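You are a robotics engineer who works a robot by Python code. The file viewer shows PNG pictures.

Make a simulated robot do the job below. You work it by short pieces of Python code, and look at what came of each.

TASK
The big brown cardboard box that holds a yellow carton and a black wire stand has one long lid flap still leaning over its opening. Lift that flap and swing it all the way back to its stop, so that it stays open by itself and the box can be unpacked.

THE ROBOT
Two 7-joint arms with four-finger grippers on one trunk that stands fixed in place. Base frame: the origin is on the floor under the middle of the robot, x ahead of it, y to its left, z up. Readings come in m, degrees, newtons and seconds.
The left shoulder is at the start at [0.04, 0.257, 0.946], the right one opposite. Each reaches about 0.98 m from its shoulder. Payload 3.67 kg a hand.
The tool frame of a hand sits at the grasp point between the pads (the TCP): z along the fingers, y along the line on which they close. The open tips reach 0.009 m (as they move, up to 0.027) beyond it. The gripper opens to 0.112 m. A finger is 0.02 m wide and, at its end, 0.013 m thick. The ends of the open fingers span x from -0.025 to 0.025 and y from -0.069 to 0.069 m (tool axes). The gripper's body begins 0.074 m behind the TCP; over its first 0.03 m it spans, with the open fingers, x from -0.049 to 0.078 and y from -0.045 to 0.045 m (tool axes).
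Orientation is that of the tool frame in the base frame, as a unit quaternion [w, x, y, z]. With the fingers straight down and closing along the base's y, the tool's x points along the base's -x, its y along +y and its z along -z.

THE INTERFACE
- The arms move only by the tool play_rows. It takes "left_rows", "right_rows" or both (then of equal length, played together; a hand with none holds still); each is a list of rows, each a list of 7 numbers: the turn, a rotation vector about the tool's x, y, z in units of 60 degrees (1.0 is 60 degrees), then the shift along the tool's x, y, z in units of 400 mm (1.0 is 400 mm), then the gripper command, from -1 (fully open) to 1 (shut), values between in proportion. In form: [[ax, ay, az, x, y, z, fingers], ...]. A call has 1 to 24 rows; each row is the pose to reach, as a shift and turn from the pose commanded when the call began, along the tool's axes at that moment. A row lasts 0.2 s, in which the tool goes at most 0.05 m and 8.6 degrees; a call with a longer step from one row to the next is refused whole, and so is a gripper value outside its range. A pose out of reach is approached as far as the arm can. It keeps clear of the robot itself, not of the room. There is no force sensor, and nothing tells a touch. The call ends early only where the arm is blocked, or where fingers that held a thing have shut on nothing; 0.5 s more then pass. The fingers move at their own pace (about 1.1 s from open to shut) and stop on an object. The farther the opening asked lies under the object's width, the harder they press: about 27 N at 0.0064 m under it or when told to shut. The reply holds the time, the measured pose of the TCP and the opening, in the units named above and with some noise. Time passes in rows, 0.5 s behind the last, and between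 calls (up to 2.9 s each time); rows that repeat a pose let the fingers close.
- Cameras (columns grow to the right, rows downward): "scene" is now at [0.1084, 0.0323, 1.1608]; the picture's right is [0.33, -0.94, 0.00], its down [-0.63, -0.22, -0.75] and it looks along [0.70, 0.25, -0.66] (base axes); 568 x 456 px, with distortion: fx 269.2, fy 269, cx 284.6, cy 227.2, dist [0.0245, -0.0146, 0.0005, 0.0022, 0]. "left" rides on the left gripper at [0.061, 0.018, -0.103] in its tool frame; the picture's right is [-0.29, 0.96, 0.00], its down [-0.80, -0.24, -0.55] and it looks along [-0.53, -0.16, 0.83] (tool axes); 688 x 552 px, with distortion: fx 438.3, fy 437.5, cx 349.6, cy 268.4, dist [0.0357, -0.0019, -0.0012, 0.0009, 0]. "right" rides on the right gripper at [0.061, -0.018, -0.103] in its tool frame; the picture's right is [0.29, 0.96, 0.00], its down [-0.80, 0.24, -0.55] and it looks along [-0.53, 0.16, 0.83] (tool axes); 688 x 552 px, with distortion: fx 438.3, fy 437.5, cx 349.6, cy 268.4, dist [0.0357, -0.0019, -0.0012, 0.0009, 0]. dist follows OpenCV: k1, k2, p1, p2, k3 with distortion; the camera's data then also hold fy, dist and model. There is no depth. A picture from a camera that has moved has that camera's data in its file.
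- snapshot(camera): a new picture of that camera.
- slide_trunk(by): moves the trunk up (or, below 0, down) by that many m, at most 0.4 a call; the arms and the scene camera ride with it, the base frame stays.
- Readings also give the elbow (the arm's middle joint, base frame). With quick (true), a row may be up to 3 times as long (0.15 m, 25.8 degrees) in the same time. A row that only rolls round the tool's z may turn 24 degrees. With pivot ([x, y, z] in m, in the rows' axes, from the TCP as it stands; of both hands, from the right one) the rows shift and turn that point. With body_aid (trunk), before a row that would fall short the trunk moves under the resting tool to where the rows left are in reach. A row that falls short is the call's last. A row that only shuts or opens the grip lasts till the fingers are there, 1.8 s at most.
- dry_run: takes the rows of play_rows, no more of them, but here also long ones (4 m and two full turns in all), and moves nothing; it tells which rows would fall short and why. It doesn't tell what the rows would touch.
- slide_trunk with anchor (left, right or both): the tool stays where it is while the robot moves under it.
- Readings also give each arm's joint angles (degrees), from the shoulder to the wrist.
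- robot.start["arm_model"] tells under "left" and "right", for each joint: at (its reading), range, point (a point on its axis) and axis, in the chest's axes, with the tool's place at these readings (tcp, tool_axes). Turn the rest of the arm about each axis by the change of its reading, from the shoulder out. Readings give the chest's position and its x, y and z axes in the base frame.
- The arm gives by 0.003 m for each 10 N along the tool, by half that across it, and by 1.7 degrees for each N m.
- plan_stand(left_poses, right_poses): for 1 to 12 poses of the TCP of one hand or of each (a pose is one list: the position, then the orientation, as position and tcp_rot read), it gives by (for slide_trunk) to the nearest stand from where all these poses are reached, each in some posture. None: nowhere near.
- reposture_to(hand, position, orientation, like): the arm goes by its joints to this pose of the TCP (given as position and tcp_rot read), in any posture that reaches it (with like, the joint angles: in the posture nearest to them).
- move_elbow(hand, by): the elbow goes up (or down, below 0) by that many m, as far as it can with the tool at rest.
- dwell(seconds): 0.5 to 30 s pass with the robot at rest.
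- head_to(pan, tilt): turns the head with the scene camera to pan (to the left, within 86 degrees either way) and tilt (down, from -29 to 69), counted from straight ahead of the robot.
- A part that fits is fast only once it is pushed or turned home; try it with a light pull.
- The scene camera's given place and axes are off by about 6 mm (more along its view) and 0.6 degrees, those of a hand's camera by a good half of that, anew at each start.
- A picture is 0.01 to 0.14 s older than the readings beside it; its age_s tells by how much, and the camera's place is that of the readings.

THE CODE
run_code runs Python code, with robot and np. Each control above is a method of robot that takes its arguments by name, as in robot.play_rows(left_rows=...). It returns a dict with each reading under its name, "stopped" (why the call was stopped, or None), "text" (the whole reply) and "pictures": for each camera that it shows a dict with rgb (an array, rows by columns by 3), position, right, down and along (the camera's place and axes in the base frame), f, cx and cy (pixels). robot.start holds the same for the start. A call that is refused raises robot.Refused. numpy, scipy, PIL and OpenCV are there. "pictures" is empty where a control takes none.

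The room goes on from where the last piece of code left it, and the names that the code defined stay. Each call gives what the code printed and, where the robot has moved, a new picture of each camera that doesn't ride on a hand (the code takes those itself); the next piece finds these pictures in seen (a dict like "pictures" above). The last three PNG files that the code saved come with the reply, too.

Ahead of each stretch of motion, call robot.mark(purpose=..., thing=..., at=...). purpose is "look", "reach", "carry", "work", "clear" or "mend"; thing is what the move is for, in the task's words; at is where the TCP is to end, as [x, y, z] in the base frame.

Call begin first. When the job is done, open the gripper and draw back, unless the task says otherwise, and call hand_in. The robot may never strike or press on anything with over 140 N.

Request:
begin()

```text
The code runs in /workdir/runs/start0.
clock: 0.0
left_position: [0.4572, 0.5515, 0.8124]
left_tcp_rot: [-0.001, 0.0, 1.0, -0.001]
left_grip_width: 0.1121
left_joint angles: [14.2, 75.0, 8.6, 104.0, 80.3, -115.4, 12.5]
left_elbow: [0.09, 0.5975, 0.8696]
right_position: [0.5739, 0.041, 0.8421]
right_tcp_rot: [0.001, 0.001, 1.0, 0.0]
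right_grip_width: 0.1121
right_joint angles: [80.3, 8.3, -60.3, 79.9, 74.0, -115.4, 65.4]
right_elbow: [0.391, -0.2795, 0.9031]
trunk travel left (down, up): [-0.068, 0.446]
chest position: [0.0051, 0.0021, 0.9445]
chest axes: [[1.0, -0.0002, -0.0044], [0.0002, 1.0, -0.0024], [0.0044, 0.0024, 1.0]]
head pan, tilt: [19.6, 41.3]
at 0 s; pictures: scene
```

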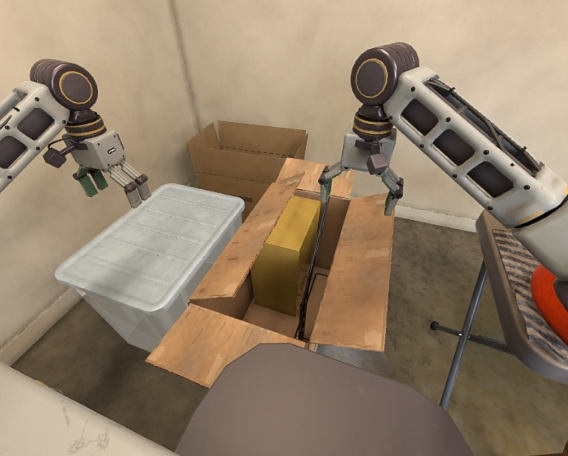

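```python
from PIL import Image
import cv2
print(robot.start.keys())
print(robot.start['text'])
print(robot.start['arm_model'])
P={}
for c in ['scene','left','right']:
    r=robot.snapshot(camera=c)
    p=r['pictures'][c]; P[c]=p
    print(c,{k:v for k,v in p.items() if k!='rgb'})
    im=Image.fromarray(p['rgb']); 
    s=3 if c=='scene' else 2
    im.resize((im.width*s,im.height*s),Image.LANCZOS).save(c+'0.png')
```

```text
dict_keys(['stopped', 'text', 'clock', 'left_position', 'left_tcp_rot', 'left_grip_width', 'left_joint angles', 'left_elbow', 'right_position', 'right_tcp_rot', 'right_grip_width', 'right_joint angles', 'right_elbow', 'trunk travel left (down, up)', 'chest position', 'chest axes', 'head pan, tilt', 'pictures', 'arm_model'])
clock: 0.0
left_position: [0.4572, 0.5515, 0.8124]
left_tcp_rot: [-0.001, 0.0, 1.0, -0.001]
left_grip_width: 0.1121
left_joint angles: [14.2, 75.0, 8.6, 104.0, 80.3, -115.4, 12.5]
left_elbow: [0.09, 0.5975, 0.8696]
right_position: [0.5739, 0.041, 0.8421]
right_tcp_rot: [0.001, 0.001, 1.0, 0.0]
right_grip_width: 0.1121
right_joint angles: [80.3, 8.3, -60.3, 79.9, 74.0, -115.4, 65.4]
right_elbow: [0.391, -0.2795, 0.9031]
trunk travel left (down, up): [-0.068, 0.446]
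chest position: [0.0051, 0.0021, 0.9445]
chest axes: [[1.0, -0.0002, -0.0044], [0.0002, 1.0, -0.0024], [0.0044, 0.0024, 1.0]]
head pan, tilt: [19.6, 41.3]
{'left': {'at': [14.18, 75.04, 8.58, 103.97, 80.26, -115.39, 12.5], 'range': [[-66.0, 170.0], [-23.0, 147.0], [-147.0, 147.0], [2.0, 144.0], [-164.0, 164.0], [-115.0, 115.0], [-172.0, 172.0]], 'point': [[0.0359, 0.1788, 0.0015], [0.0359, 0.2543, 0.0017], [0.0427, 0.3562, -0.0244], [0.0883, 0.5953, -0.0729], [0.2099, 0.6007, -0.0221], [0.4487, 0.5473, 0.0959], [0.4491, 0.5475, 0.0409]], 'axis': [[0.0, -1.0, -0.0024], [0.9685, -0.0006, 0.2491], [-0.0643, -0.9667, 0.2477], [0.3824, -0.2532, -0.8886], [-0.879, 0.1969, -0.4344], [-0.2161, -0.9764, -0.0053], [-0.0071, -0.0038, 1.0]], 'slides': [False, False, False, False, False, False, False], 'tcp': [0.4503, 0.5481, -0.1256], 'tool_axes': [[-1.0, -0.0003, -0.0071], [-0.0003, 1.0, 0.0038], [0.0071, 0.0038, -1.0]]}, 'right': {'at': [80.27, 8.27, -60.31, 79.9, 73.95, -115.35, 65.4], 'range': [[-66.0, 170.0], [-23.0, 147.0], [-147.0, 147.0], [2.0, 144.0], [-164.0, 164.0], [-115.0, 115.0], [-172.0, 172.0]], 'point': [[0.0359, -0.1833, 0.0006], [0.0359, -0.2588, 0.0005], [0.1388, -0.2739, -0.0168], [0.3856, -0.2814, -0.0418], [0.4632, -0.186, 0.0059], [0.5644, 0.0368, 0.1238], [0.5649, 0.037, 0.0688]], 'axis': [[0.0, -1.0, -0.0024], [-0.1648, 0.0023, -0.9863], [0.9761, -0.1434, -0.1634], [0.0729, -0.4922, 0.8674], [0.3728, 0.8201, 0.4341], [0.9091, -0.4164, 0.0059], [0.0081, 0.0034, -1.0]], 'slides': [False, False, False, False, False, False, False], 'tcp': [0.5662, 0.0376, -0.0977], 'tool_axes': [[-1.0, 0.0002, -0.0081], [0.0002, 1.0, 0.0034], [0.0081, 0.0034, -1.0]]}}
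scene {'position': array([0.1084, 0.0323, 1.1608]), 'right': array([ 3.346e-01, -9.424e-01,  8.000e-04]), 'down': array([-0.6256, -0.2228, -0.7477]), 'along': array([ 0.7047,  0.2497, -0.6641]), 'f': 269.2, 'cx': 284.6, 'cy': 227.2, 'fy': 269.0, 'dist': array([ 0.0245, -0.0146,  0.0005,  0.0022,  0.    ]), 'model': 'radial', 'age_s': 0.097}
left {'position': array([0.3959, 0.571 , 0.9145]), 'right': array([ 2.890e-01,  9.573e-01, -3.000e-04]), 'down': array([ 0.7977, -0.2406,  0.553 ]), 'along': array([ 0.5293, -0.1601, -0.8332]), 'f': 438.3, 'cx': 349.6, 'cy': 268.4, 'fy': 437.5, 'dist': array([ 0.0357, -0.0019, -0.0012,  0.0009,  0.    ]), 'model': 'radial', 'age_s': 0.121}
right {'position': array([0.5123, 0.0241, 0.9443]), 'right': array([-2.869e-01,  9.579e-01,  9.000e-04]), 'down': array([0.7984, 0.2386, 0.5527]), 'along': array([ 0.5293,  0.1593, -0.8333]), 'f': 438.3, 'cx': 349.6, 'cy': 268.4, 'fy': 437.5, 'dist': array([ 0.0357, -0.0019, -0.0012,  0.0009,  0.    ]), 'model': 'radial', 'age_s': 0.096}
at 0 s; pictures: scene0.png, left0.png, right0.png
```

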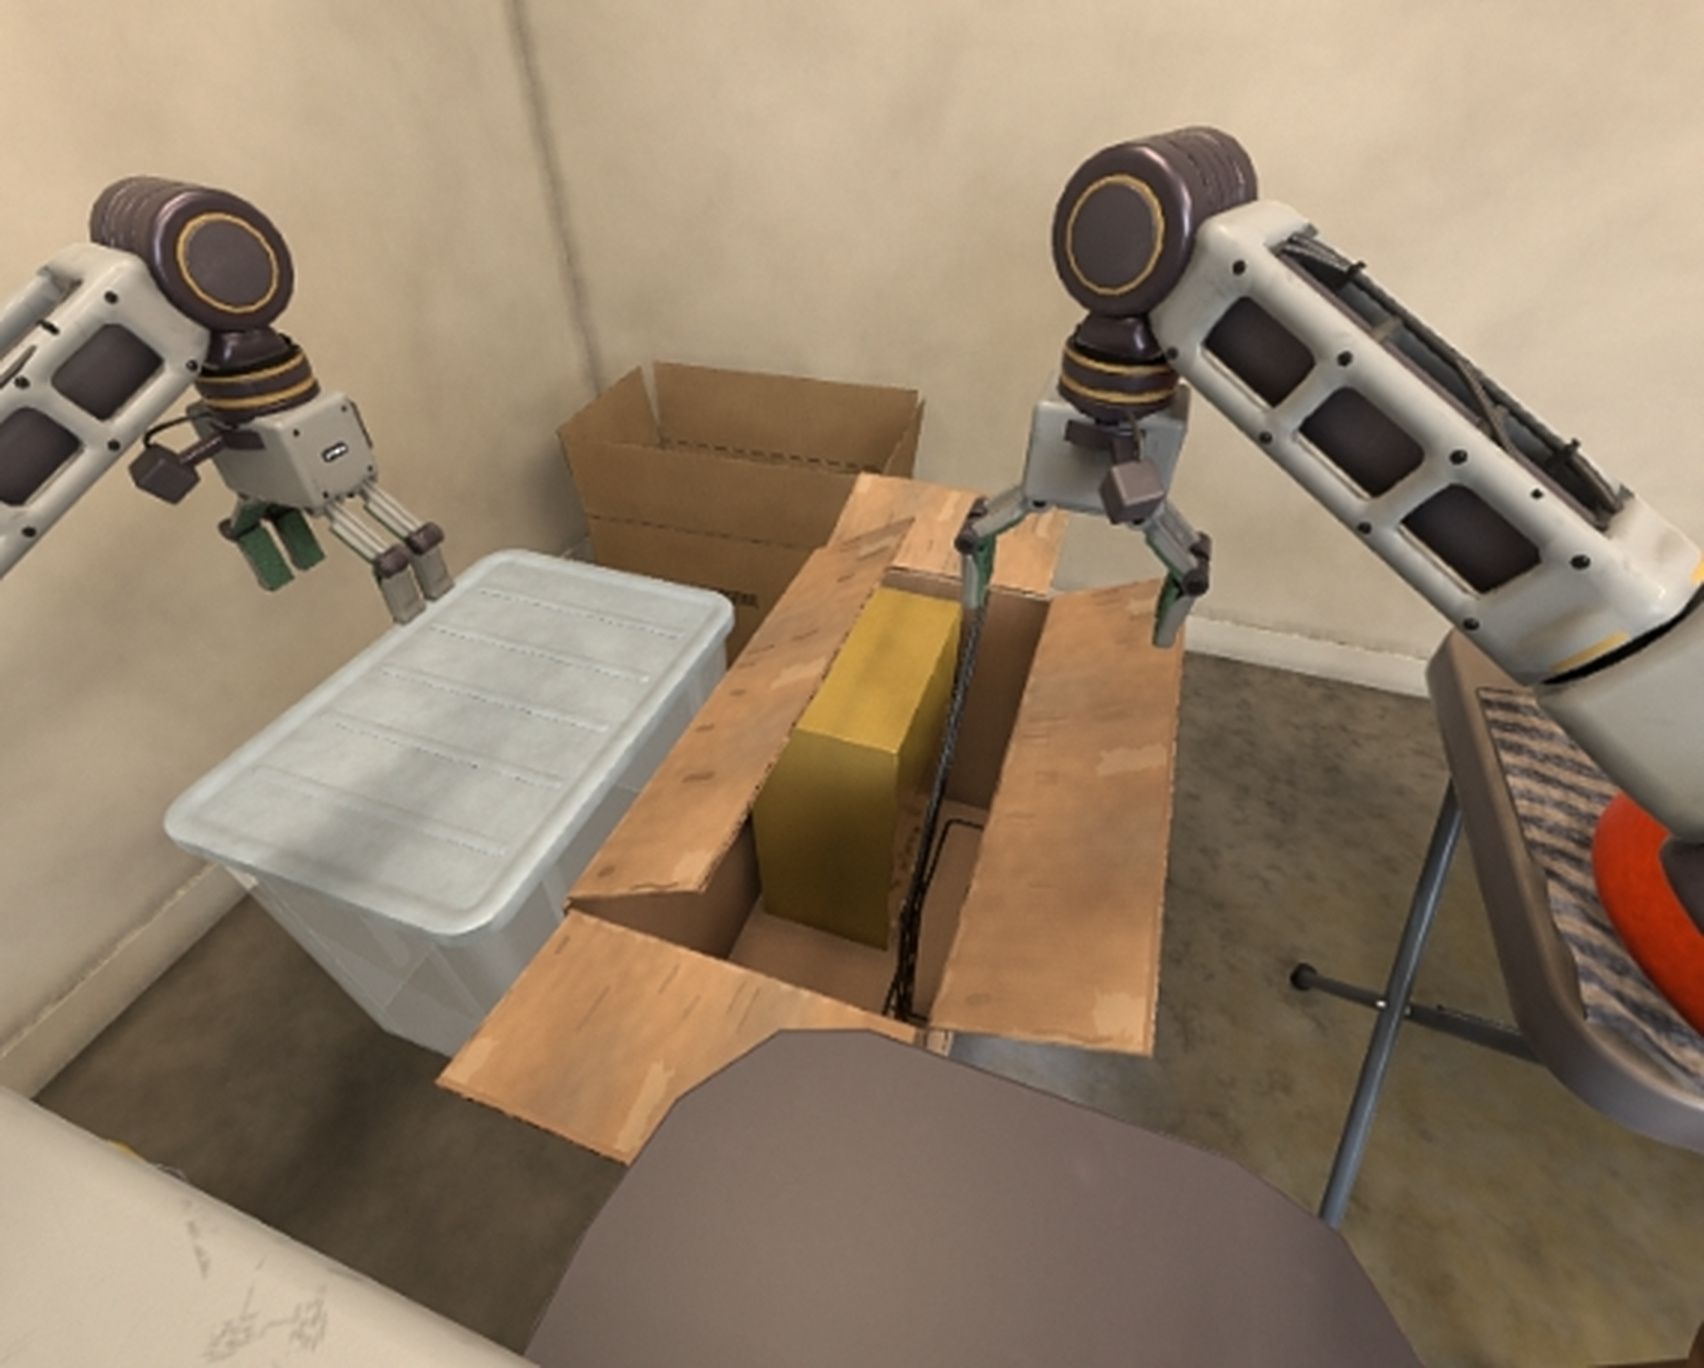

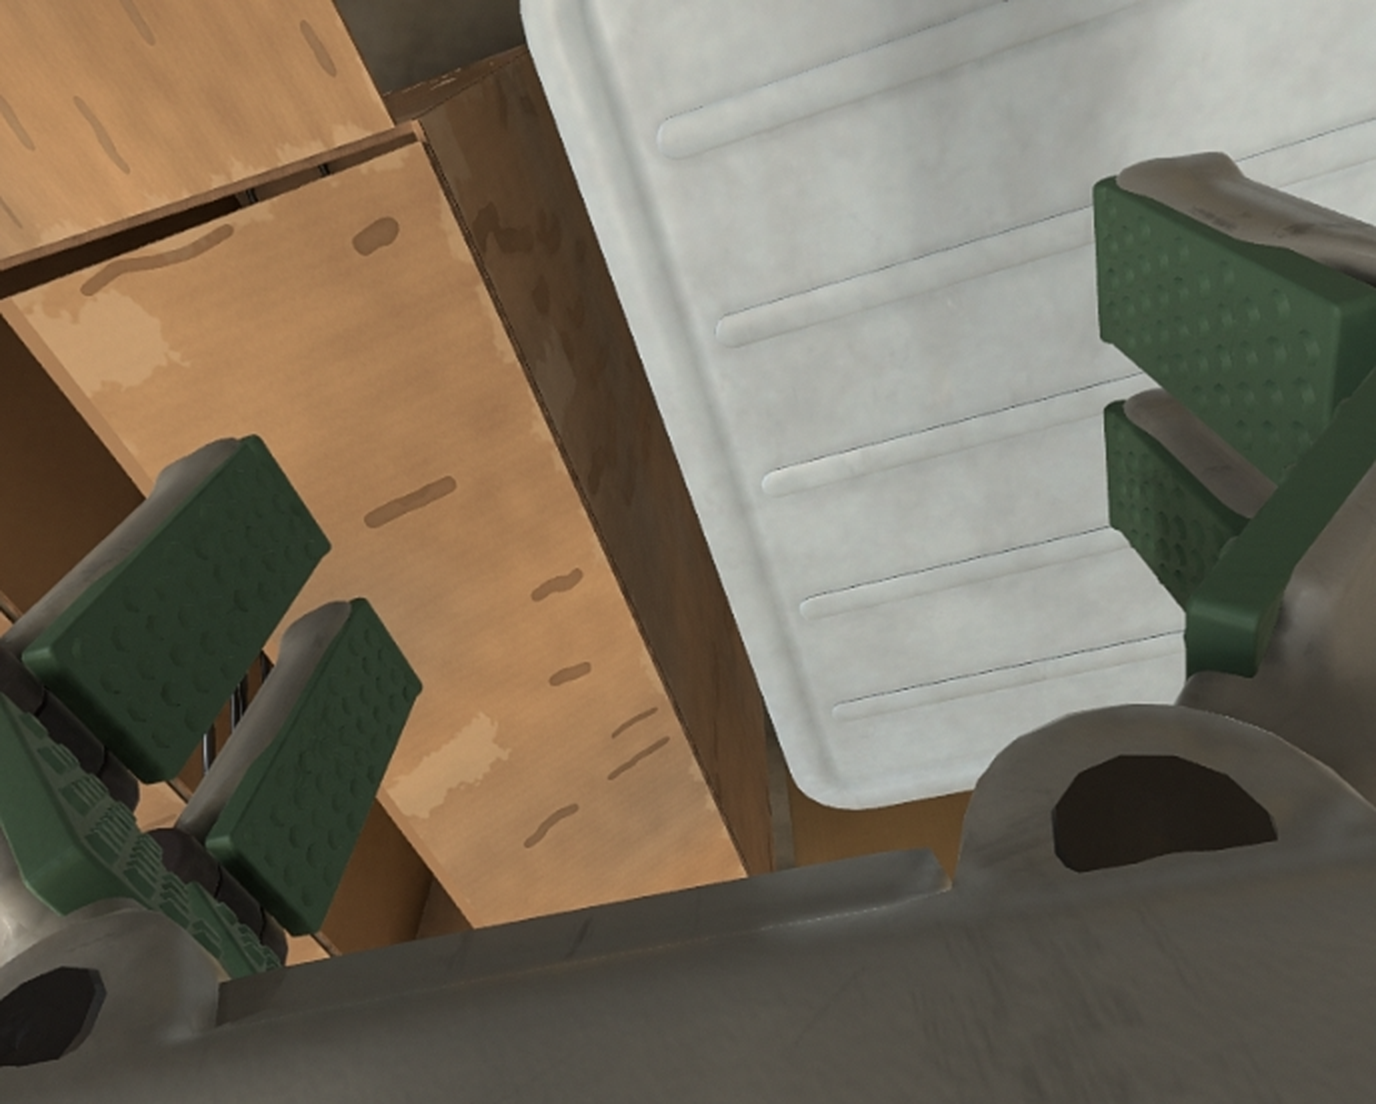

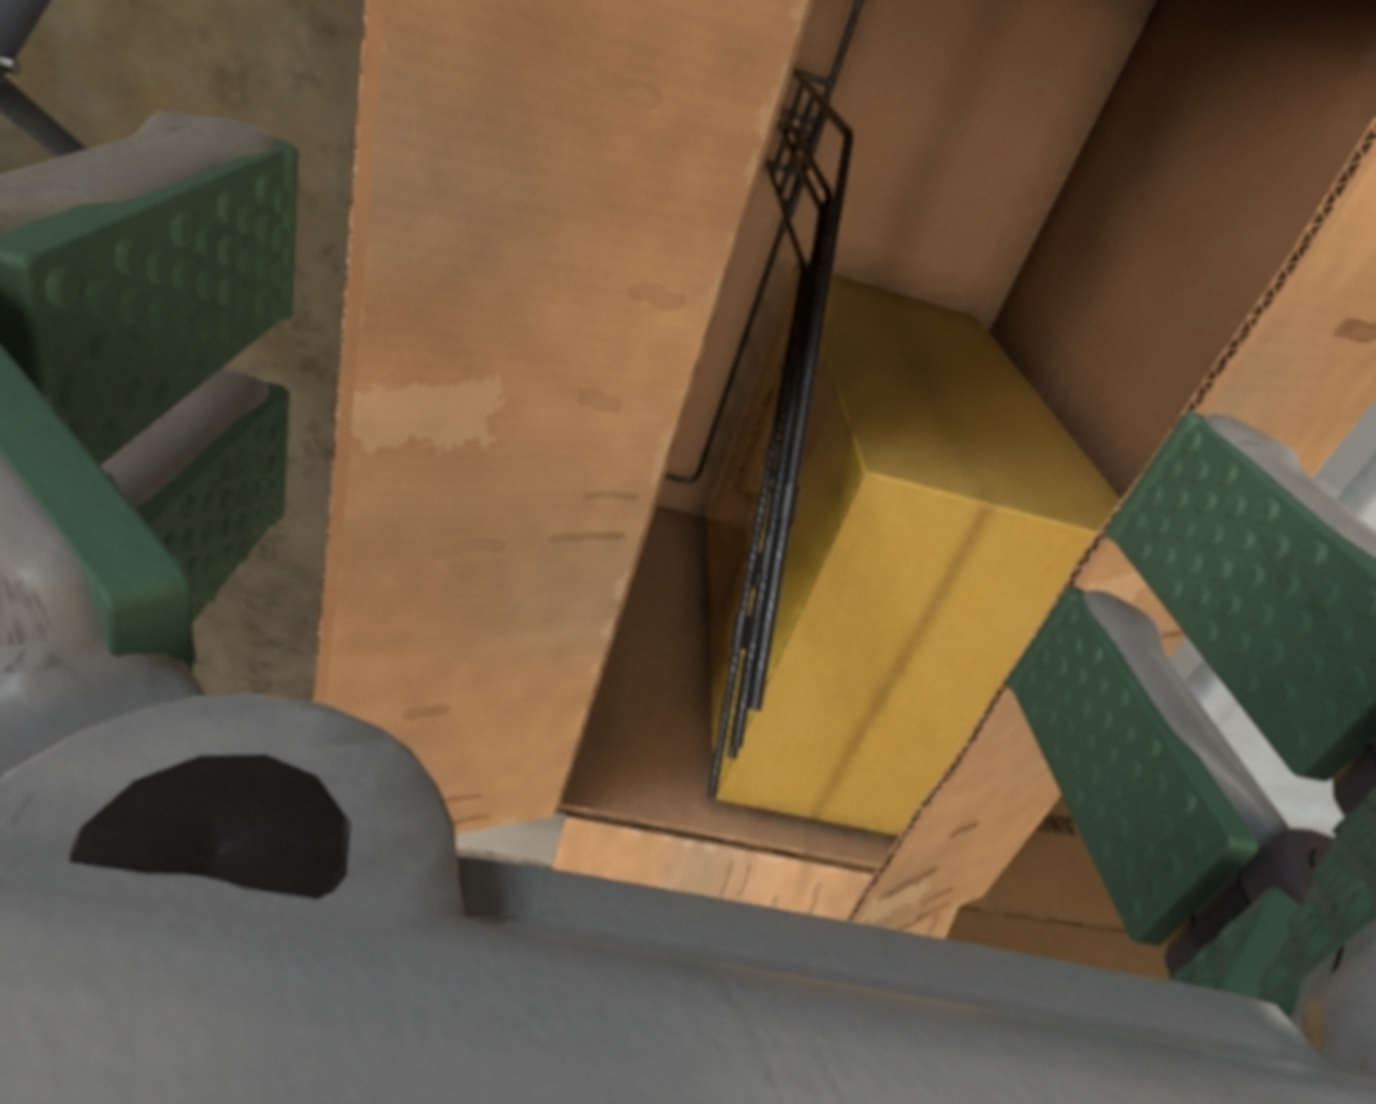

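```python
def ray(p,uv,s=1):
    u=(uv[0]+0.5)/s-0.5; v=(uv[1]+0.5)/s-0.5
    K=np.array([[p['f'],0,p['cx']],[0,p['fy'],p['cy']],[0,0,1]])
    n=cv2.undistortPoints(np.array([[[u,v]]],float),K,np.array(p['dist']))[0,0]
    d=n[0]*p['right']+n[1]*p['down']+p['along']
    return np.array(p['position']),d/np.linalg.norm(d)
def tri(*rays):
    A=np.zeros((3,3));b=np.zeros(3)
    for o,d in rays:
        M=np.eye(3)-np.outer(d,d);A+=M;b+=M@o
    x=np.linalg.solve(A,b)
    return x,[round(float(np.linalg.norm(np.cross(x-o,d))),4) for o,d in rays]
def proj(p,X,s=1):
    X=np.atleast_2d(X)-p['position']
    c=np.stack([X@p['right'],X@p['down'],X@p['along']],1)
    K=np.array([[p['f'],0,p['cx']],[0,p['fy'],p['cy']],[0,0,1]])
    uv=cv2.projectPoints(c,np.zeros(3),np.zeros(3),K,np.array(p['dist']))[0][:,0]
    return (uv+0.5)*s-0.5
def onz(r,z):
    o,d=r; return o+d*(z-o[2])/d[2]
S=lambda *uv:ray(P['scene'],uv,3); L=lambda *uv:ray(P['left'],uv,2); R=lambda *uv:ray(P['right'],uv,2)
np.set_printoptions(precision=4,suppress=True)
print('hinge near',tri(S(567,903),L(420,137)))
print('free near',tri(S(703,890),L(-8,302)))
print('spot1',tri(S(606,871),L(376,236)))
print('spot2',tri(S(697,777),L(410,502)))
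print('spot3',tri(S(709,715),L(557,585)))
print('spot4',tri(S(737,692),L(570,673)))
print('carton near right',tri(S(897,753),R(867,472)))
print('carton far right',tri(S(962,602),R(717,797)))
print('right hinge far',tri(S(1050,598),R(560,808)))
print('bin far right', tri(S(733,605),L(812,800)))
def crop(p,box,s,name):
    im=Image.fromarray(p['rgb']).crop(box); im.resize((im.width*s,im.height*s),Image.BICUBIC).save(name)
crop(P['scene'],(170,150,350,330),7,'c1.png')
```

```text
hinge near (array([0.4262, 0.4341, 0.4959]), [0.0004, 0.0004])
free near (array([0.4294, 0.2815, 0.5846]), [0.0027, 0.0027])
spot1 (array([0.4555, 0.4051, 0.5204]), [0.0012, 0.0012])
spot2 (array([0.5724, 0.3677, 0.5425]), [0.0015, 0.0015])
spot3 (array([0.6626, 0.4071, 0.5248]), [0.0099, 0.0099])
spot4 (array([0.7159, 0.3941, 0.5267]), [0.0027, 0.0027])
carton near right (array([0.7375, 0.2012, 0.4722]), [0.0021, 0.0021])
carton far right (array([1.0453, 0.2002, 0.4776]), [0.003, 0.003])
right hinge far (array([1.0571, 0.0806, 0.5061]), [0.0033, 0.0033])
bin far right (array([0.9153, 0.5003, 0.4877]), [0.0031, 0.0031])
at 0 s; pictures: c1.png
```

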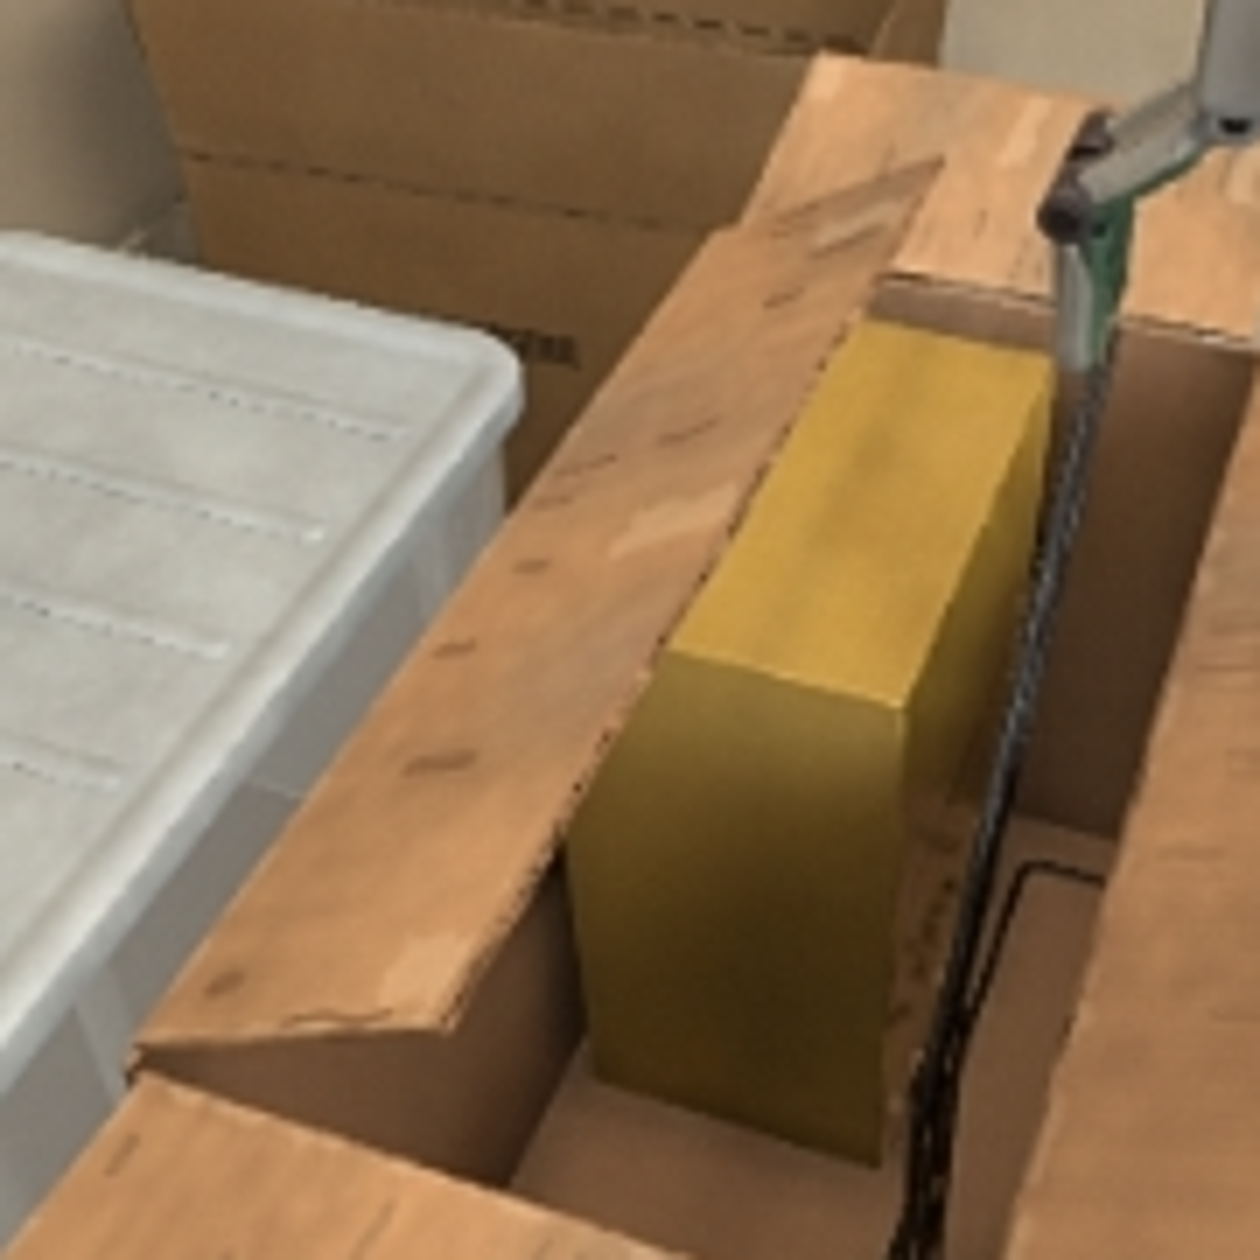

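```python
def plane(r1,r2):
    n=np.cross(r1[1],r2[1]);n/=np.linalg.norm(n);return n,n@r1[0]
def line_at(planes,x):
    A=np.array([p[0][1:] for p in planes]);b=np.array([p[1]-p[0][0]*x for p in planes])
    yz=np.linalg.lstsq(A,b,rcond=None)[0];return np.r_[x,yz],A@yz-b
hp=[plane(S(567,903),S(815,550)),plane(L(420,137),L(747,875))]
fp=[plane(S(703,890),S(915,517)),plane(L(0,315),L(475,925)),plane(R(1376,122),R(853,915))]
rh=[plane(S(930,1025),S(1050,598)),plane(R(810,0),R(560,808))]
rf=[plane(S(1153,1055),S(1183,640)),plane(R(365,0),R(315,700))]
be=[plane(S(495,915),S(733,615)),plane(L(527,50),L(795,775))]
ws=[plane(S(905,960),S(975,610)),plane(R(830,210),R(757,700))]
for n,pl in dict(hinge=hp,free=fp,rh=rh,rf=rf,bin=be,wire=ws).items():
    for x in (0.43,0.6,0.75,1.05): print(n,*line_at(pl,x))
print('far hinge',onz(S(815,550),0.5),'far free',onz(S(915,517),0.588))
print('near right hinge',onz(S(930,1025),0.5))
for a,b in [((507,853),(660,140)),((563,786),(718,332)),((609,728),(764,485)),((648,680),(801,608)),((683,636),(835,712))]:
    print('rib',tri(S(*a),L(*b)))
```

```text
hinge [0.43   0.4342 0.4956] [-0. -0.]
hinge [0.6    0.435  0.4972] [-0. -0.]
hinge [0.75   0.4358 0.4987] [-0. -0.]
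hinge [1.05   0.4373 0.5017] [-0. -0.]
free [0.43   0.2806 0.5821] [ 0.0014 -0.0003 -0.0013]
free [0.6    0.2821 0.5822] [ 0.0013 -0.0003 -0.0012]
free [0.75   0.2833 0.5822] [ 0.0013 -0.0003 -0.0012]
free [1.05   0.2858 0.5822] [ 0.0013 -0.0003 -0.0012]
rh [0.43   0.0845 0.4112] [0. 0.]
rh [0.6    0.0866 0.402 ] [0. 0.]
rh [0.75   0.0884 0.3938] [0. 0.]
rh [1.05   0.0921 0.3775] [0. 0.]
rf [ 0.43   -0.076   0.6057] [-0. -0.]
rf [ 0.6    -0.074   0.6115] [ 0. -0.]
rf [ 0.75   -0.0722  0.6165] [-0. -0.]
rf [ 1.05   -0.0686  0.6266] [-0. -0.]
bin [0.43   0.4917 0.4927] [-0. -0.]
bin [0.6    0.4927 0.4894] [-0. -0.]
bin [0.75   0.4936 0.4865] [-0. -0.]
bin [1.05   0.4954 0.4808] [-0. -0.]
wire [0.43   0.129  0.1895] [-0. -0.]
wire [0.6    0.1373 0.3704] [-0. -0.]
wire [0.75   0.1447 0.5301] [-0. -0.]
wire [1.05   0.1594 0.8494] [-0. -0.]
far hinge [1.074  0.4385 0.5   ] far free [1.0704 0.285  0.588 ]
near right hinge [0.4264 0.0786 0.5   ]
rib (array([0.4598, 0.5326, 0.4851]), [0.0016, 0.0016])
rib (array([0.5545, 0.5326, 0.4838]), [0.0026, 0.0026])
rib (array([0.6479, 0.5329, 0.4855]), [0.0027, 0.0027])
rib (array([0.7391, 0.5331, 0.4859]), [0.0019, 0.0019])
rib (array([0.8334, 0.5348, 0.4856]), [0.002, 0.002])
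at 0 s; pictures: none, as the robot has not moved
```

```python
def onax(r,i,v):
    o,d=r; return o+d*(v-o[i])/d[i]
a=onax(S(1153,1055),0,0.43);print('right flap corner',a, np.hypot(a[1]-0.079,a[2]-0.498), np.degrees(np.arctan2(a[2]-0.498,a[1]-0.079)))
a=onax(S(437,1082),1,0.425);print('near flap corner',a, np.hypot(a[0]-0.422,a[2]-0.495), np.degrees(np.arctan2(a[2]-0.495,a[0]-0.422)))
a=onax(S(862,473),1,0.43);print('far flap corner',a, np.hypot(a[0]-1.075,a[2]-0.495), np.degrees(np.arctan2(a[2]-0.495,1.075-a[0])))
from scipy.spatial.transform import Rotation as Ro, Slerp
def q2R(q): return Ro.from_quat([q[1],q[2],q[3],q[0]])
def R2q(r): q=r.as_quat(); return [q[3],q[0],q[1],q[2]]
R0=q2R([0,0,1,0])
def ori(phi,pitch): # phi>0: tips toward +y ; pitch>0: tips forward
    return Ro.from_euler('x',phi,degrees=True)*Ro.from_euler('y',-pitch,degrees=True)*R0
print(ori(35,15).as_matrix())
def rows_from(cur,poses,g):
    p0,r0=cur; out=[]
    for i,(p,r) in enumerate(poses):
        gi=g[i] if hasattr(g,'__len__') else g
        out.append([float(v) for v in np.r_[(r0.inv()*r).as_rotvec(degrees=True)/60, r0.inv().apply(p-p0)/0.4, gi]])
    return out
def steps(cur,poses):
    a=[cur]+list(poses)
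    return [(round(float(np.linalg.norm(b[0]-c[0])),3),round(float(np.degrees((c[1].inv()*b[1]).magnitude())),1)) for c,b in zip(a[:-1],a[1:])]
cur=(np.array(robot.start['left_position']),q2R(robot.start['left_tcp_rot']))
X=0.62; PIT=15
pre=np.array([X,0.228,0.617])
# bezier approach
c=[cur[0],np.array([0.52,0.42,0.80]),np.array([X-0.02,0.225,0.75]),pre]
ts=np.linspace(0,1,200); B=np.array([(1-t)**3*c[0]+3*t*(1-t)**2*c[1]+3*t*t*(1-t)*c[2]+t**3*c[3] for t in ts])
sl=np.r_[0,np.cumsum(np.linalg.norm(np.diff(B,axis=0),axis=1))]; sl/=sl[-1]
N=15
u=np.arange(1,N+1)/N; u=u*u*(3-2*u)*0.8+0.2*u
sp=Slerp([0,1],Ro.concatenate([cur[1],ori(35,PIT)]))
app=[(np.array([np.interp(k,sl,B[:,j]) for j in range(3)]),sp(min(1,k**1.3))) for k in u]
print(steps(cur,app))
for p,r in app: print(p,'wrist',p+r.apply([0,0,-0.222]))
print(robot.dry_run(left_rows=rows_from(cur,app,1))['text'])
```

```text
right flap corner [ 0.43   -0.0845  0.5628] 0.17586876489077924 158.3897044735175
near flap corner [0.2497 0.425  0.513 ] 0.1732305360865148 174.04360848069447
far flap corner [1.2645 0.43   0.536 ] 0.19390736948165577 167.797201264862
[[-0.9659 -0.      0.2588]
 [ 0.1485  0.8192  0.554 ]
 [-0.212   0.5736 -0.7912]]
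[(0.01, 0.3), (0.019, 0.8), (0.026, 1.4), (0.031, 2.0), (0.036, 2.6), (0.039, 3.1), (0.041, 3.5), (0.041, 3.8), (0.041, 3.9), (0.039, 3.9), (0.036, 3.7), (0.031, 3.3), (0.026, 2.8), (0.019, 2.1), (0.01, 1.2)]
[0.4617 0.5421 0.8115] wrist [0.4617 0.5415 1.0335]
[0.4696 0.5253 0.8095] wrist [0.4684 0.5218 1.0315]
[0.4802 0.5023 0.8063] wrist [0.4769 0.4938 1.0281]
[0.4931 0.4742 0.8015] wrist [0.4868 0.4586 1.0228]
[0.5076 0.4422 0.7947] wrist [0.4973 0.4177 1.0151]
[0.5232 0.4078 0.7856] wrist [0.5082 0.3726 1.0043]
[0.5394 0.3723 0.7738] wrist [0.519  0.3251 0.9898]
[0.5556 0.3373 0.759 ] wrist [0.5294 0.2774 0.9711]
[0.5713 0.3044 0.7408] wrist [0.5391 0.2317 0.9481]
[0.5858 0.2756 0.7191] wrist [0.5477 0.1906 0.9206]
[0.5983 0.253  0.6946] wrist [0.5546 0.1566 0.8897]
[0.608  0.238  0.6689] wrist [0.5593 0.1318 0.8577]
[0.6146 0.2305 0.6454] wrist [0.5618 0.1164 0.8283]
[0.6183 0.2282 0.6273] wrist [0.5625 0.1083 0.8057]
[0.62  0.228 0.617] wrist [0.5625 0.105  0.7927]
left hand would fall short: row 12, 13, 14, 15 (row 12: the arm would meet the other arm; short by 0.033 m and 3.0 degrees; the last pose is in reach with the trunk moved by 0.05 m; with body_aid the robot looks for a place from which the rows are in reach)
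at 0 s; pictures: scene
```

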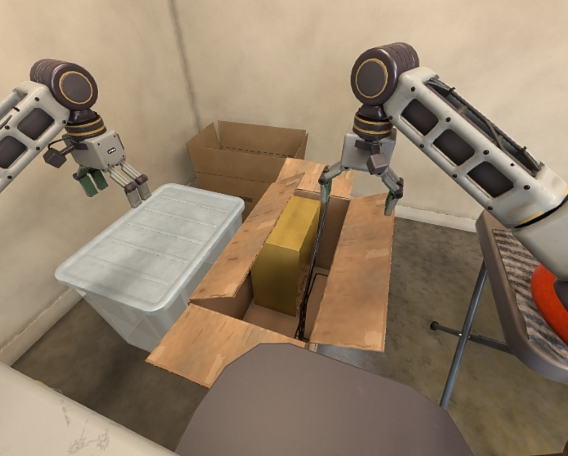

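```python
X=0.535; PIT=25; H=np.array([0.435,0.498]); RHO=0.142
def phi_of(a): return float(np.interp(a,[15,60,100,140,180],[30,12,-4,-16,-22]))
def arc(a,rho=RHO):
    ph=np.radians(phi_of(a)); d=np.array([np.sin(ph),-np.cos(ph)]); m=np.array([np.cos(ph),np.sin(ph)])
    T=H+rho*np.array([-np.cos(np.radians(a)),np.sin(np.radians(a))])
    return (np.r_[X,T-0.035*d-0.013*m],ori(phi_of(a),PIT))
pin=np.array([X,0.258,0.563])
c=[cur[0],np.array([0.47,0.36,0.80]),np.array([X-0.05,0.185,0.72]),pin]
B=np.array([(1-t)**3*c[0]+3*t*(1-t)**2*c[1]+3*t*t*(1-t)*c[2]+t**3*c[3] for t in ts])
sl=np.r_[0,np.cumsum(np.linalg.norm(np.diff(B,axis=0),axis=1))]; sl/=sl[-1]
N=16
u=np.arange(1,N+1)/N; u=u*u*(3-2*u)*0.8+0.2*u
sp=Slerp([0,1],Ro.concatenate([cur[1],ori(30,PIT)]))
app=[(np.array([np.interp(k,sl,B[:,j]) for j in range(3)]),sp(min(1,k))) for k in u]
print(steps(cur,app))
E=np.array([0.282,0.583])
for p,r in app:
    pts=p+r.apply([[x,0.014,z] for x in(-.025,.025) for z in np.linspace(-.03,.027,8)]+[[0.078,0.045,-0.074]])
    print(p,'wrist',p+r.apply([0,0,-0.222]),'gap',np.linalg.norm(pts[:,1:]-E,axis=1).min().round(3))
print(robot.dry_run(left_rows=rows_from(cur,app,1))['text'])
full=app[1::2]+[arc(a) for a in range(22,181,12)]
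for p,r in full[8:]: print(p)
print(robot.dry_run(left_rows=rows_from(cur,full,1))['text'])
```

```text
[(0.01, 0.8), (0.018, 1.5), (0.024, 2.0), (0.03, 2.5), (0.034, 2.9), (0.038, 3.1), (0.04, 3.3), (0.041, 3.4), (0.041, 3.4), (0.04, 3.3), (0.038, 3.1), (0.034, 2.9), (0.03, 2.5), (0.024, 2.0), (0.018, 1.5), (0.01, 0.8)]
[0.4579 0.5414 0.8117] wrist [0.4563 0.5394 1.0337] gap 0.34
[0.4591 0.5237 0.8101] wrist [0.4539 0.5173 1.032 ] gap 0.325
[0.4608 0.4994 0.8073] wrist [0.4506 0.4871 1.0287] gap 0.305
[0.463  0.4698 0.8027] wrist [0.4467 0.4504 1.0232] gap 0.281
[0.4658 0.4362 0.7958] wrist [0.4423 0.4086 1.0148] gap 0.253
[0.4692 0.3999 0.786 ] wrist [0.438  0.3636 1.0027] gap 0.223
[0.4733 0.3625 0.7726] wrist [0.4339 0.3171 0.9862] gap 0.191
[0.4785 0.3259 0.7548] wrist [0.4307 0.2714 0.9646] gap 0.159
[0.485  0.2925 0.7319] wrist [0.4288 0.2291 0.9372] gap 0.127
[0.4929 0.2653 0.7038] wrist [0.4287 0.1937 0.9039] gap 0.095
[0.502  0.2479 0.6718] wrist [0.4304 0.1687 0.8664] gap 0.064
[0.5115 0.2413 0.6395] wrist [0.4332 0.1554 0.8286] gap 0.034
[0.5201 0.2428 0.6108] wrist [0.436  0.1514 0.7948] gap 0.012
[0.5271 0.2482 0.588 ] wrist [0.4385 0.1524 0.7676] gap 0.013
[0.5322 0.2541 0.5719] wrist [0.4402 0.1552 0.7481] gap 0.016
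[0.535 0.258 0.563] wrist [0.4412 0.1574 0.7372] gap 0.017
every row is in reach
[0.535  0.2758 0.5764]
[0.535  0.2919 0.6048]
[0.535  0.3134 0.6296]
[0.535  0.3393 0.6497]
[0.535  0.3687 0.6643]
[0.535  0.4003 0.6728]
[0.535  0.4329 0.675 ]
[0.535  0.4647 0.6706]
[0.535  0.4946 0.66  ]
[0.535  0.5215 0.6438]
[0.535  0.5442 0.6227]
[0.535  0.5611 0.5976]
[0.535  0.5725 0.5697]
[0.535  0.5778 0.5403]
every row is in reach
at 0 s; pictures: scene
```

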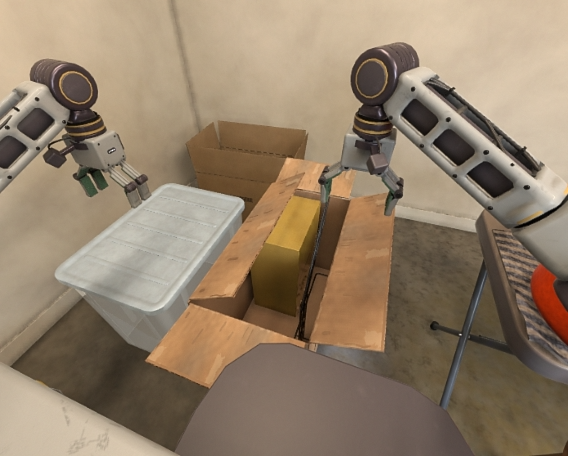

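```python
c=[cur[0],np.array([0.47,0.36,0.79]),np.array([X-0.05,0.168,0.70]),pin]
B=np.array([(1-t)**3*c[0]+3*t*(1-t)**2*c[1]+3*t*t*(1-t)*c[2]+t**3*c[3] for t in ts])
sl=np.r_[0,np.cumsum(np.linalg.norm(np.diff(B,axis=0),axis=1))]; sl/=sl[-1]
app=[(np.array([np.interp(k,sl,B[:,j]) for j in range(3)]),sp(min(1,k))) for k in u]
gaps=[]
for p,r in app:
    pts=p+r.apply([[x,0.014,z] for x in(-.025,.025) for z in np.linspace(-.03,.027,8)]+[[0.078,0.045,-0.074]])
    gaps.append(np.linalg.norm(pts[:,1:]-E,axis=1).min().round(3))
print(min(gaps))
rows=rows_from(cur,app,1)
t=robot.dry_run(left_rows=rows)['text'];print(t)
def look(tag):
    out={}
    for cam in ['scene','left','right']:
        p=robot.snapshot(camera=cam)['pictures'][cam]; out[cam]=p
        if cam=='scene': crop(p,(50,110,420,410),4,f'{cam}{tag}.png')
        else: Image.fromarray(p['rgb']).resize((1376,1104),Image.LANCZOS).save(f'{cam}{tag}.png')
    return out
if 'every row' in t:
    robot.mark(purpose='reach',thing='long lid flap of the big brown cardboard box',at=pin.tolist())
    r=robot.play_rows(left_rows=rows); print(r['text'],r['stopped']); cur=app[-1]
    P1=look('1')
```

```text
0.016
every row is in reach
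clock: 4.5
left_position: [0.5341, 0.2586, 0.5649]
left_tcp_rot: [0.207, 0.056, 0.944, 0.252]
left_grip_width: 0.0
left_joint angles: [44.9, 48.2, -70.4, 115.4, 20.9, -100.4, 52.9]
left_elbow: [0.2289, 0.4976, 0.774]
right_position: [0.5734, 0.0409, 0.8419]
right_tcp_rot: [0.0, 0.001, 1.0, 0.0]
right_grip_width: 0.1121
right_joint angles: [80.2, 8.2, -60.4, 79.9, 73.9, -115.4, 65.5]
right_elbow: [0.3881, -0.2807, 0.9044]
left joints allow a turn about the tool's z of: [260.0, -170.0]
trunk travel left (down, up): [-0.068, 0.446]
chest position: [0.0045, 0.0004, 0.946]
chest axes: [[1.0, 0.0, -0.0048], [0.0, 1.0, -0.0012], [0.0048, 0.0012, 1.0]]
head pan, tilt: [19.6, 41.3] None
at 4 s; pictures: scene, scene1.png, left1.png, right1.png
```

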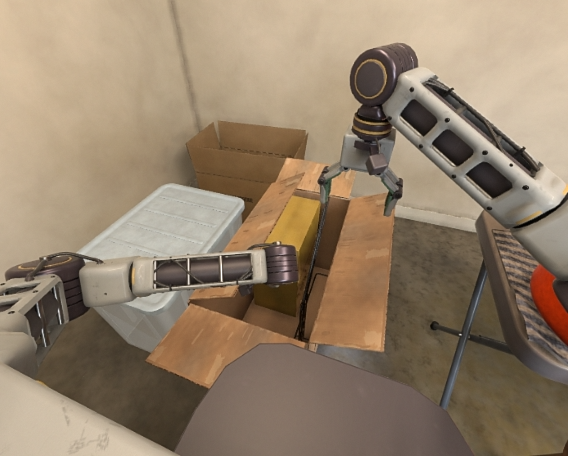

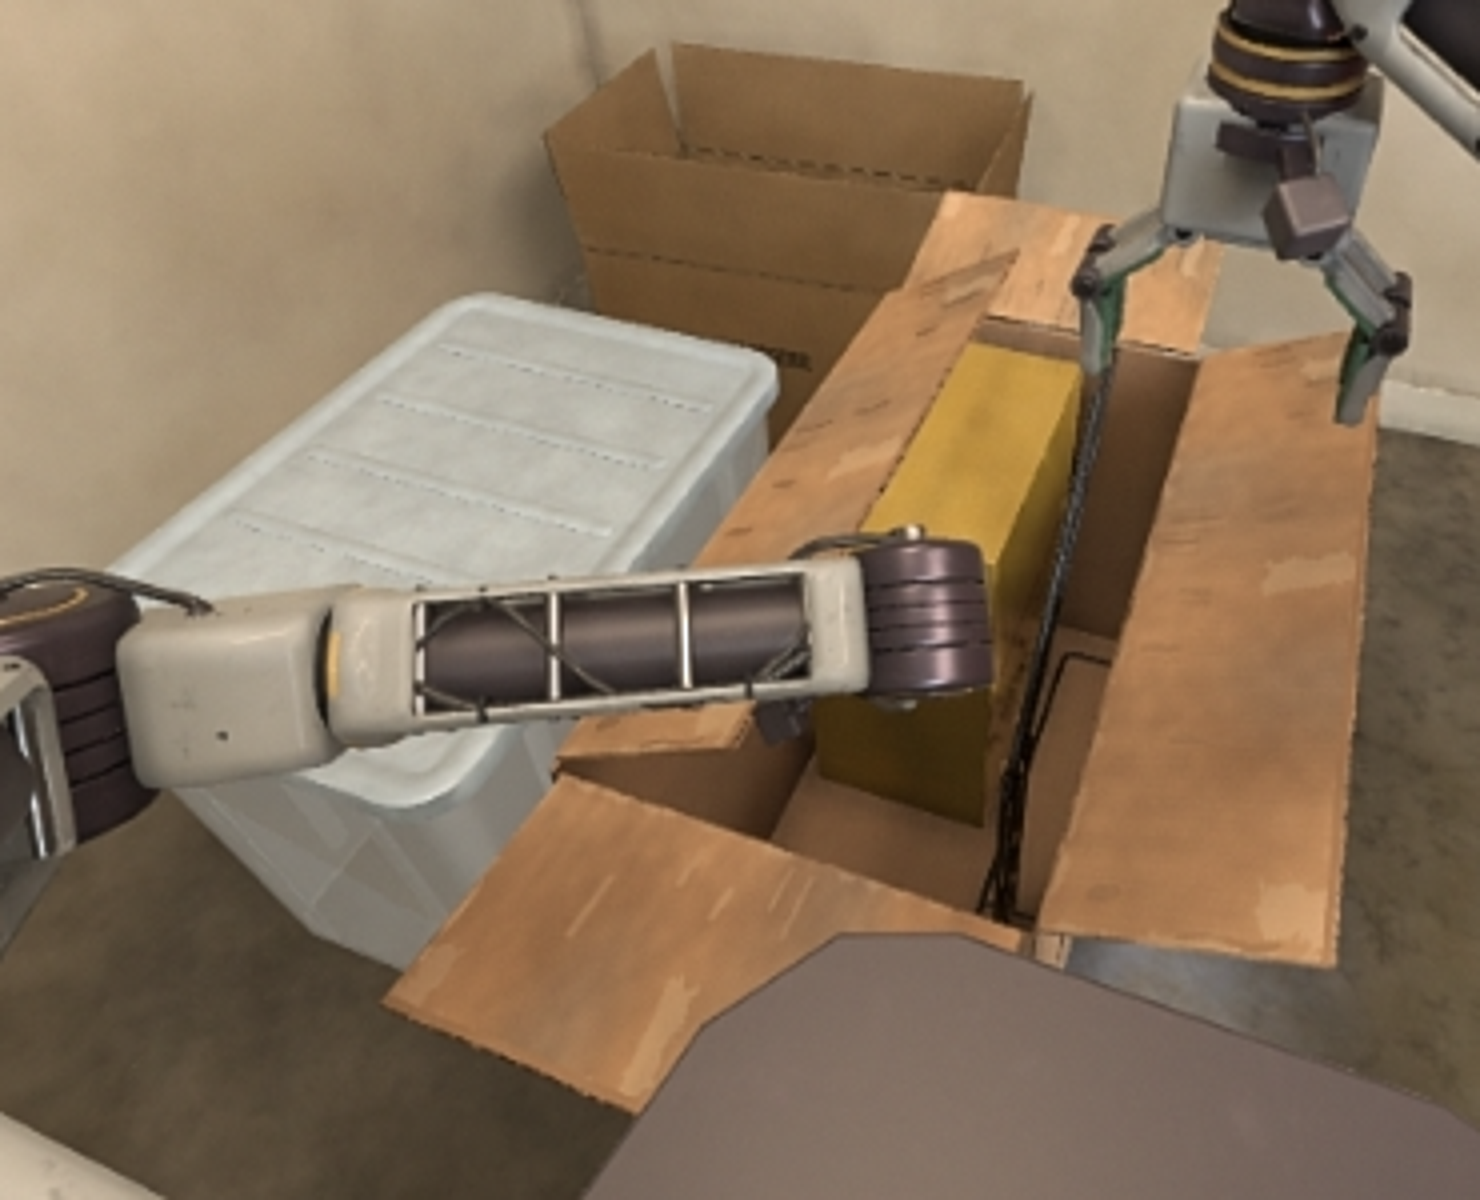

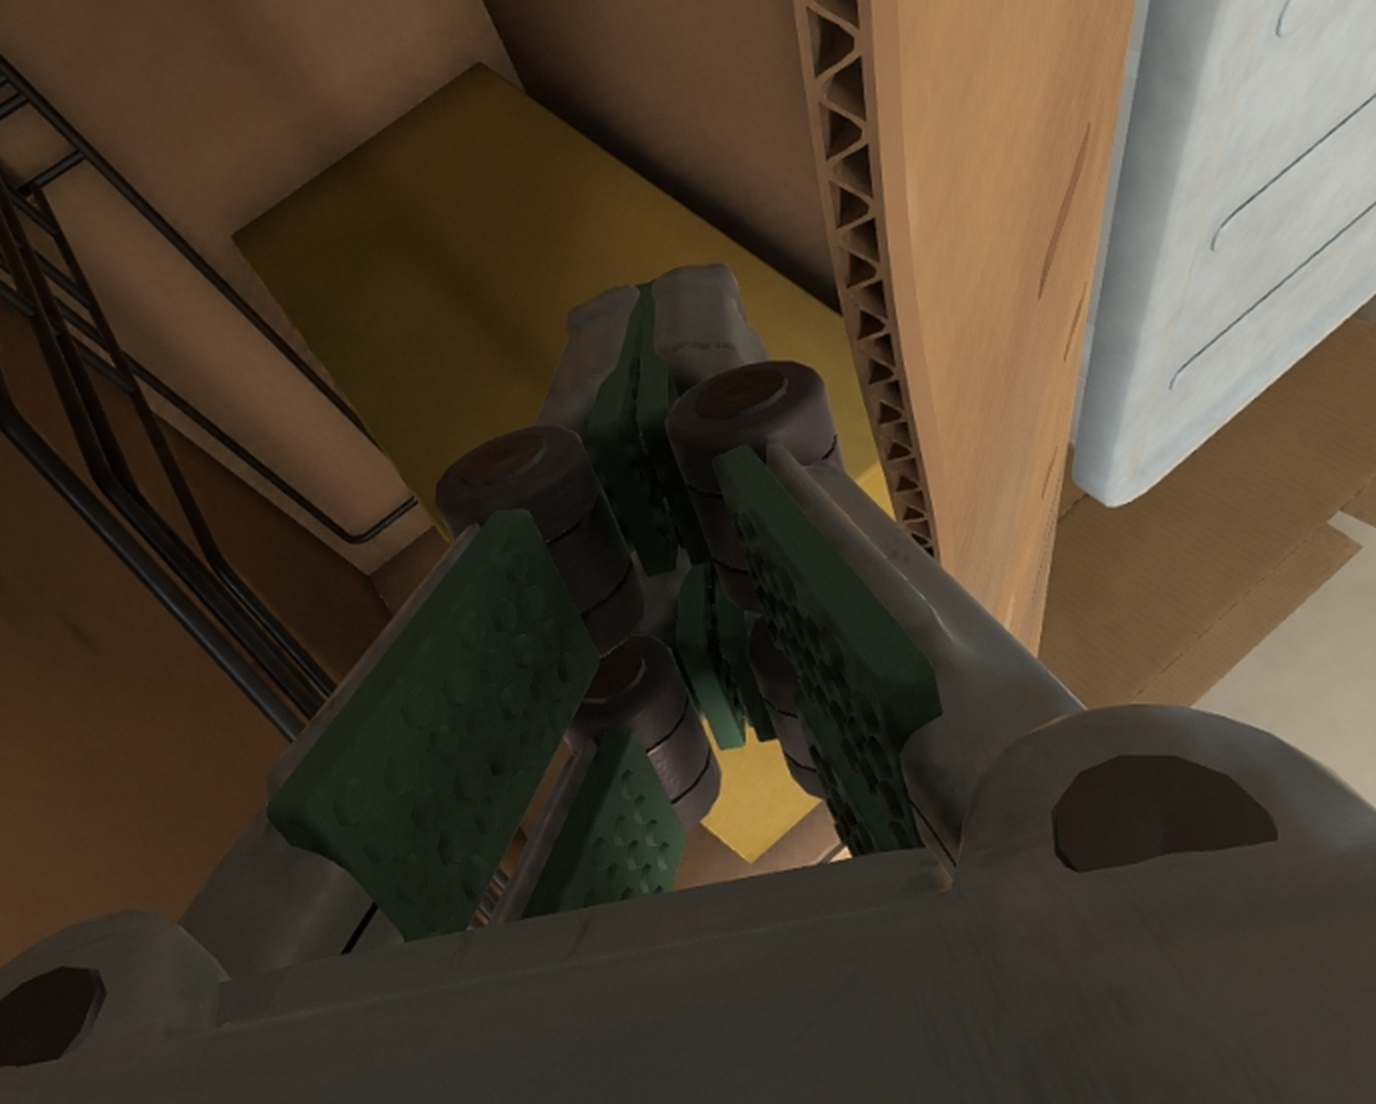

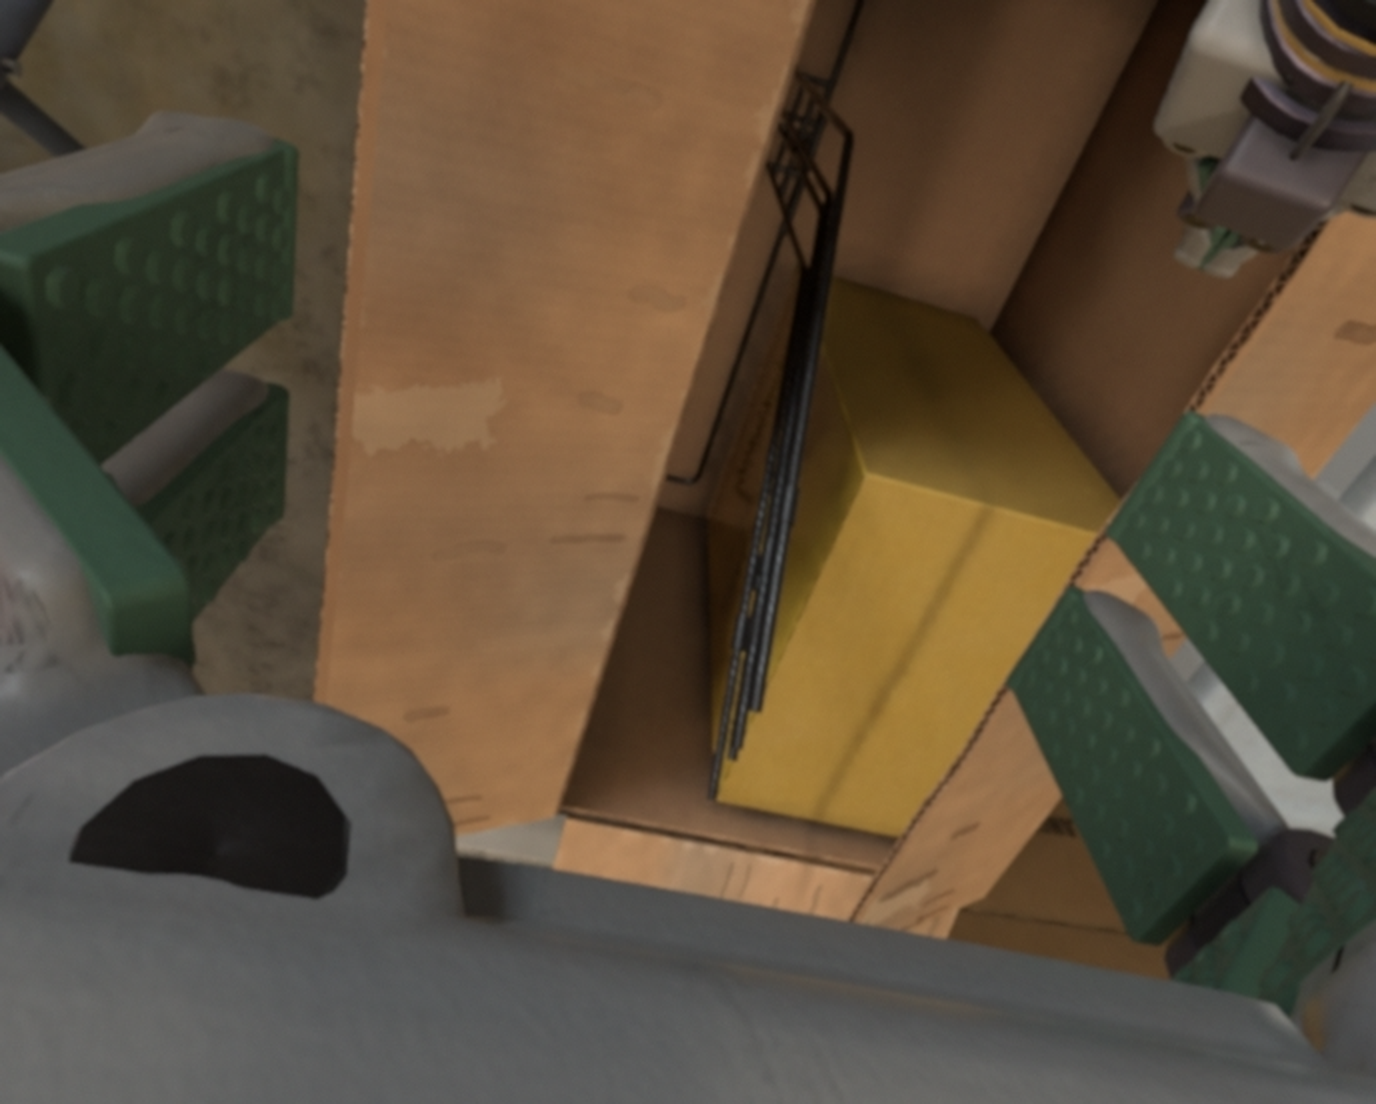

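```python
al=[20,25,32,40,49,59,69,79,89,98,106,113,118,121]
sw=[arc(a,np.interp(a,[15,30],[0.149,RHO])) for a in al]
print(steps(cur,sw))
robot.mark(purpose='work',thing='long lid flap of the big brown cardboard box',at=sw[-1][0].tolist())
r=robot.play_rows(left_rows=rows_from(cur,sw,1)); print(r['text'],r['stopped'],sw[-1][0]); cur=sw[-1]
P2=look('2')
```

```text
[(0.015, 2.0), (0.014, 2.0), (0.019, 2.8), (0.022, 3.2), (0.025, 3.6), (0.027, 4.0), (0.027, 4.0), (0.027, 4.0), (0.027, 4.0), (0.024, 3.6), (0.021, 2.6), (0.019, 2.1), (0.013, 1.5), (0.008, 0.9)]
clock: 7.8
left_position: [0.5335, 0.5013, 0.6575]
left_tcp_rot: [0.216, -0.019, 0.972, -0.088]
left_grip_width: 0.0
left_joint angles: [37.8, 94.3, -51.9, 108.5, 91.9, -48.7, 16.4]
left_elbow: [0.0587, 0.6091, 0.9594]
right_position: [0.5734, 0.041, 0.8419]
right_tcp_rot: [0.0, 0.001, 1.0, 0.0]
right_grip_width: 0.1121
right_joint angles: [80.2, 8.3, -60.3, 79.9, 74.0, -115.4, 65.5]
right_elbow: [0.3877, -0.2774, 0.9024]
left joints allow a turn about the tool's z of: [190.0, -150.0]
trunk travel left (down, up): [-0.068, 0.446]
chest position: [0.0046, 0.0016, 0.9443]
chest axes: [[1.0, 0.0, -0.0043], [-0.0001, 1.0, -0.0023], [0.0043, 0.0023, 1.0]]
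head pan, tilt: [19.6, 41.3] None [0.535  0.5016 0.6565]
at 8 s; pictures: scene, scene2.png, left2.png, right2.png
```

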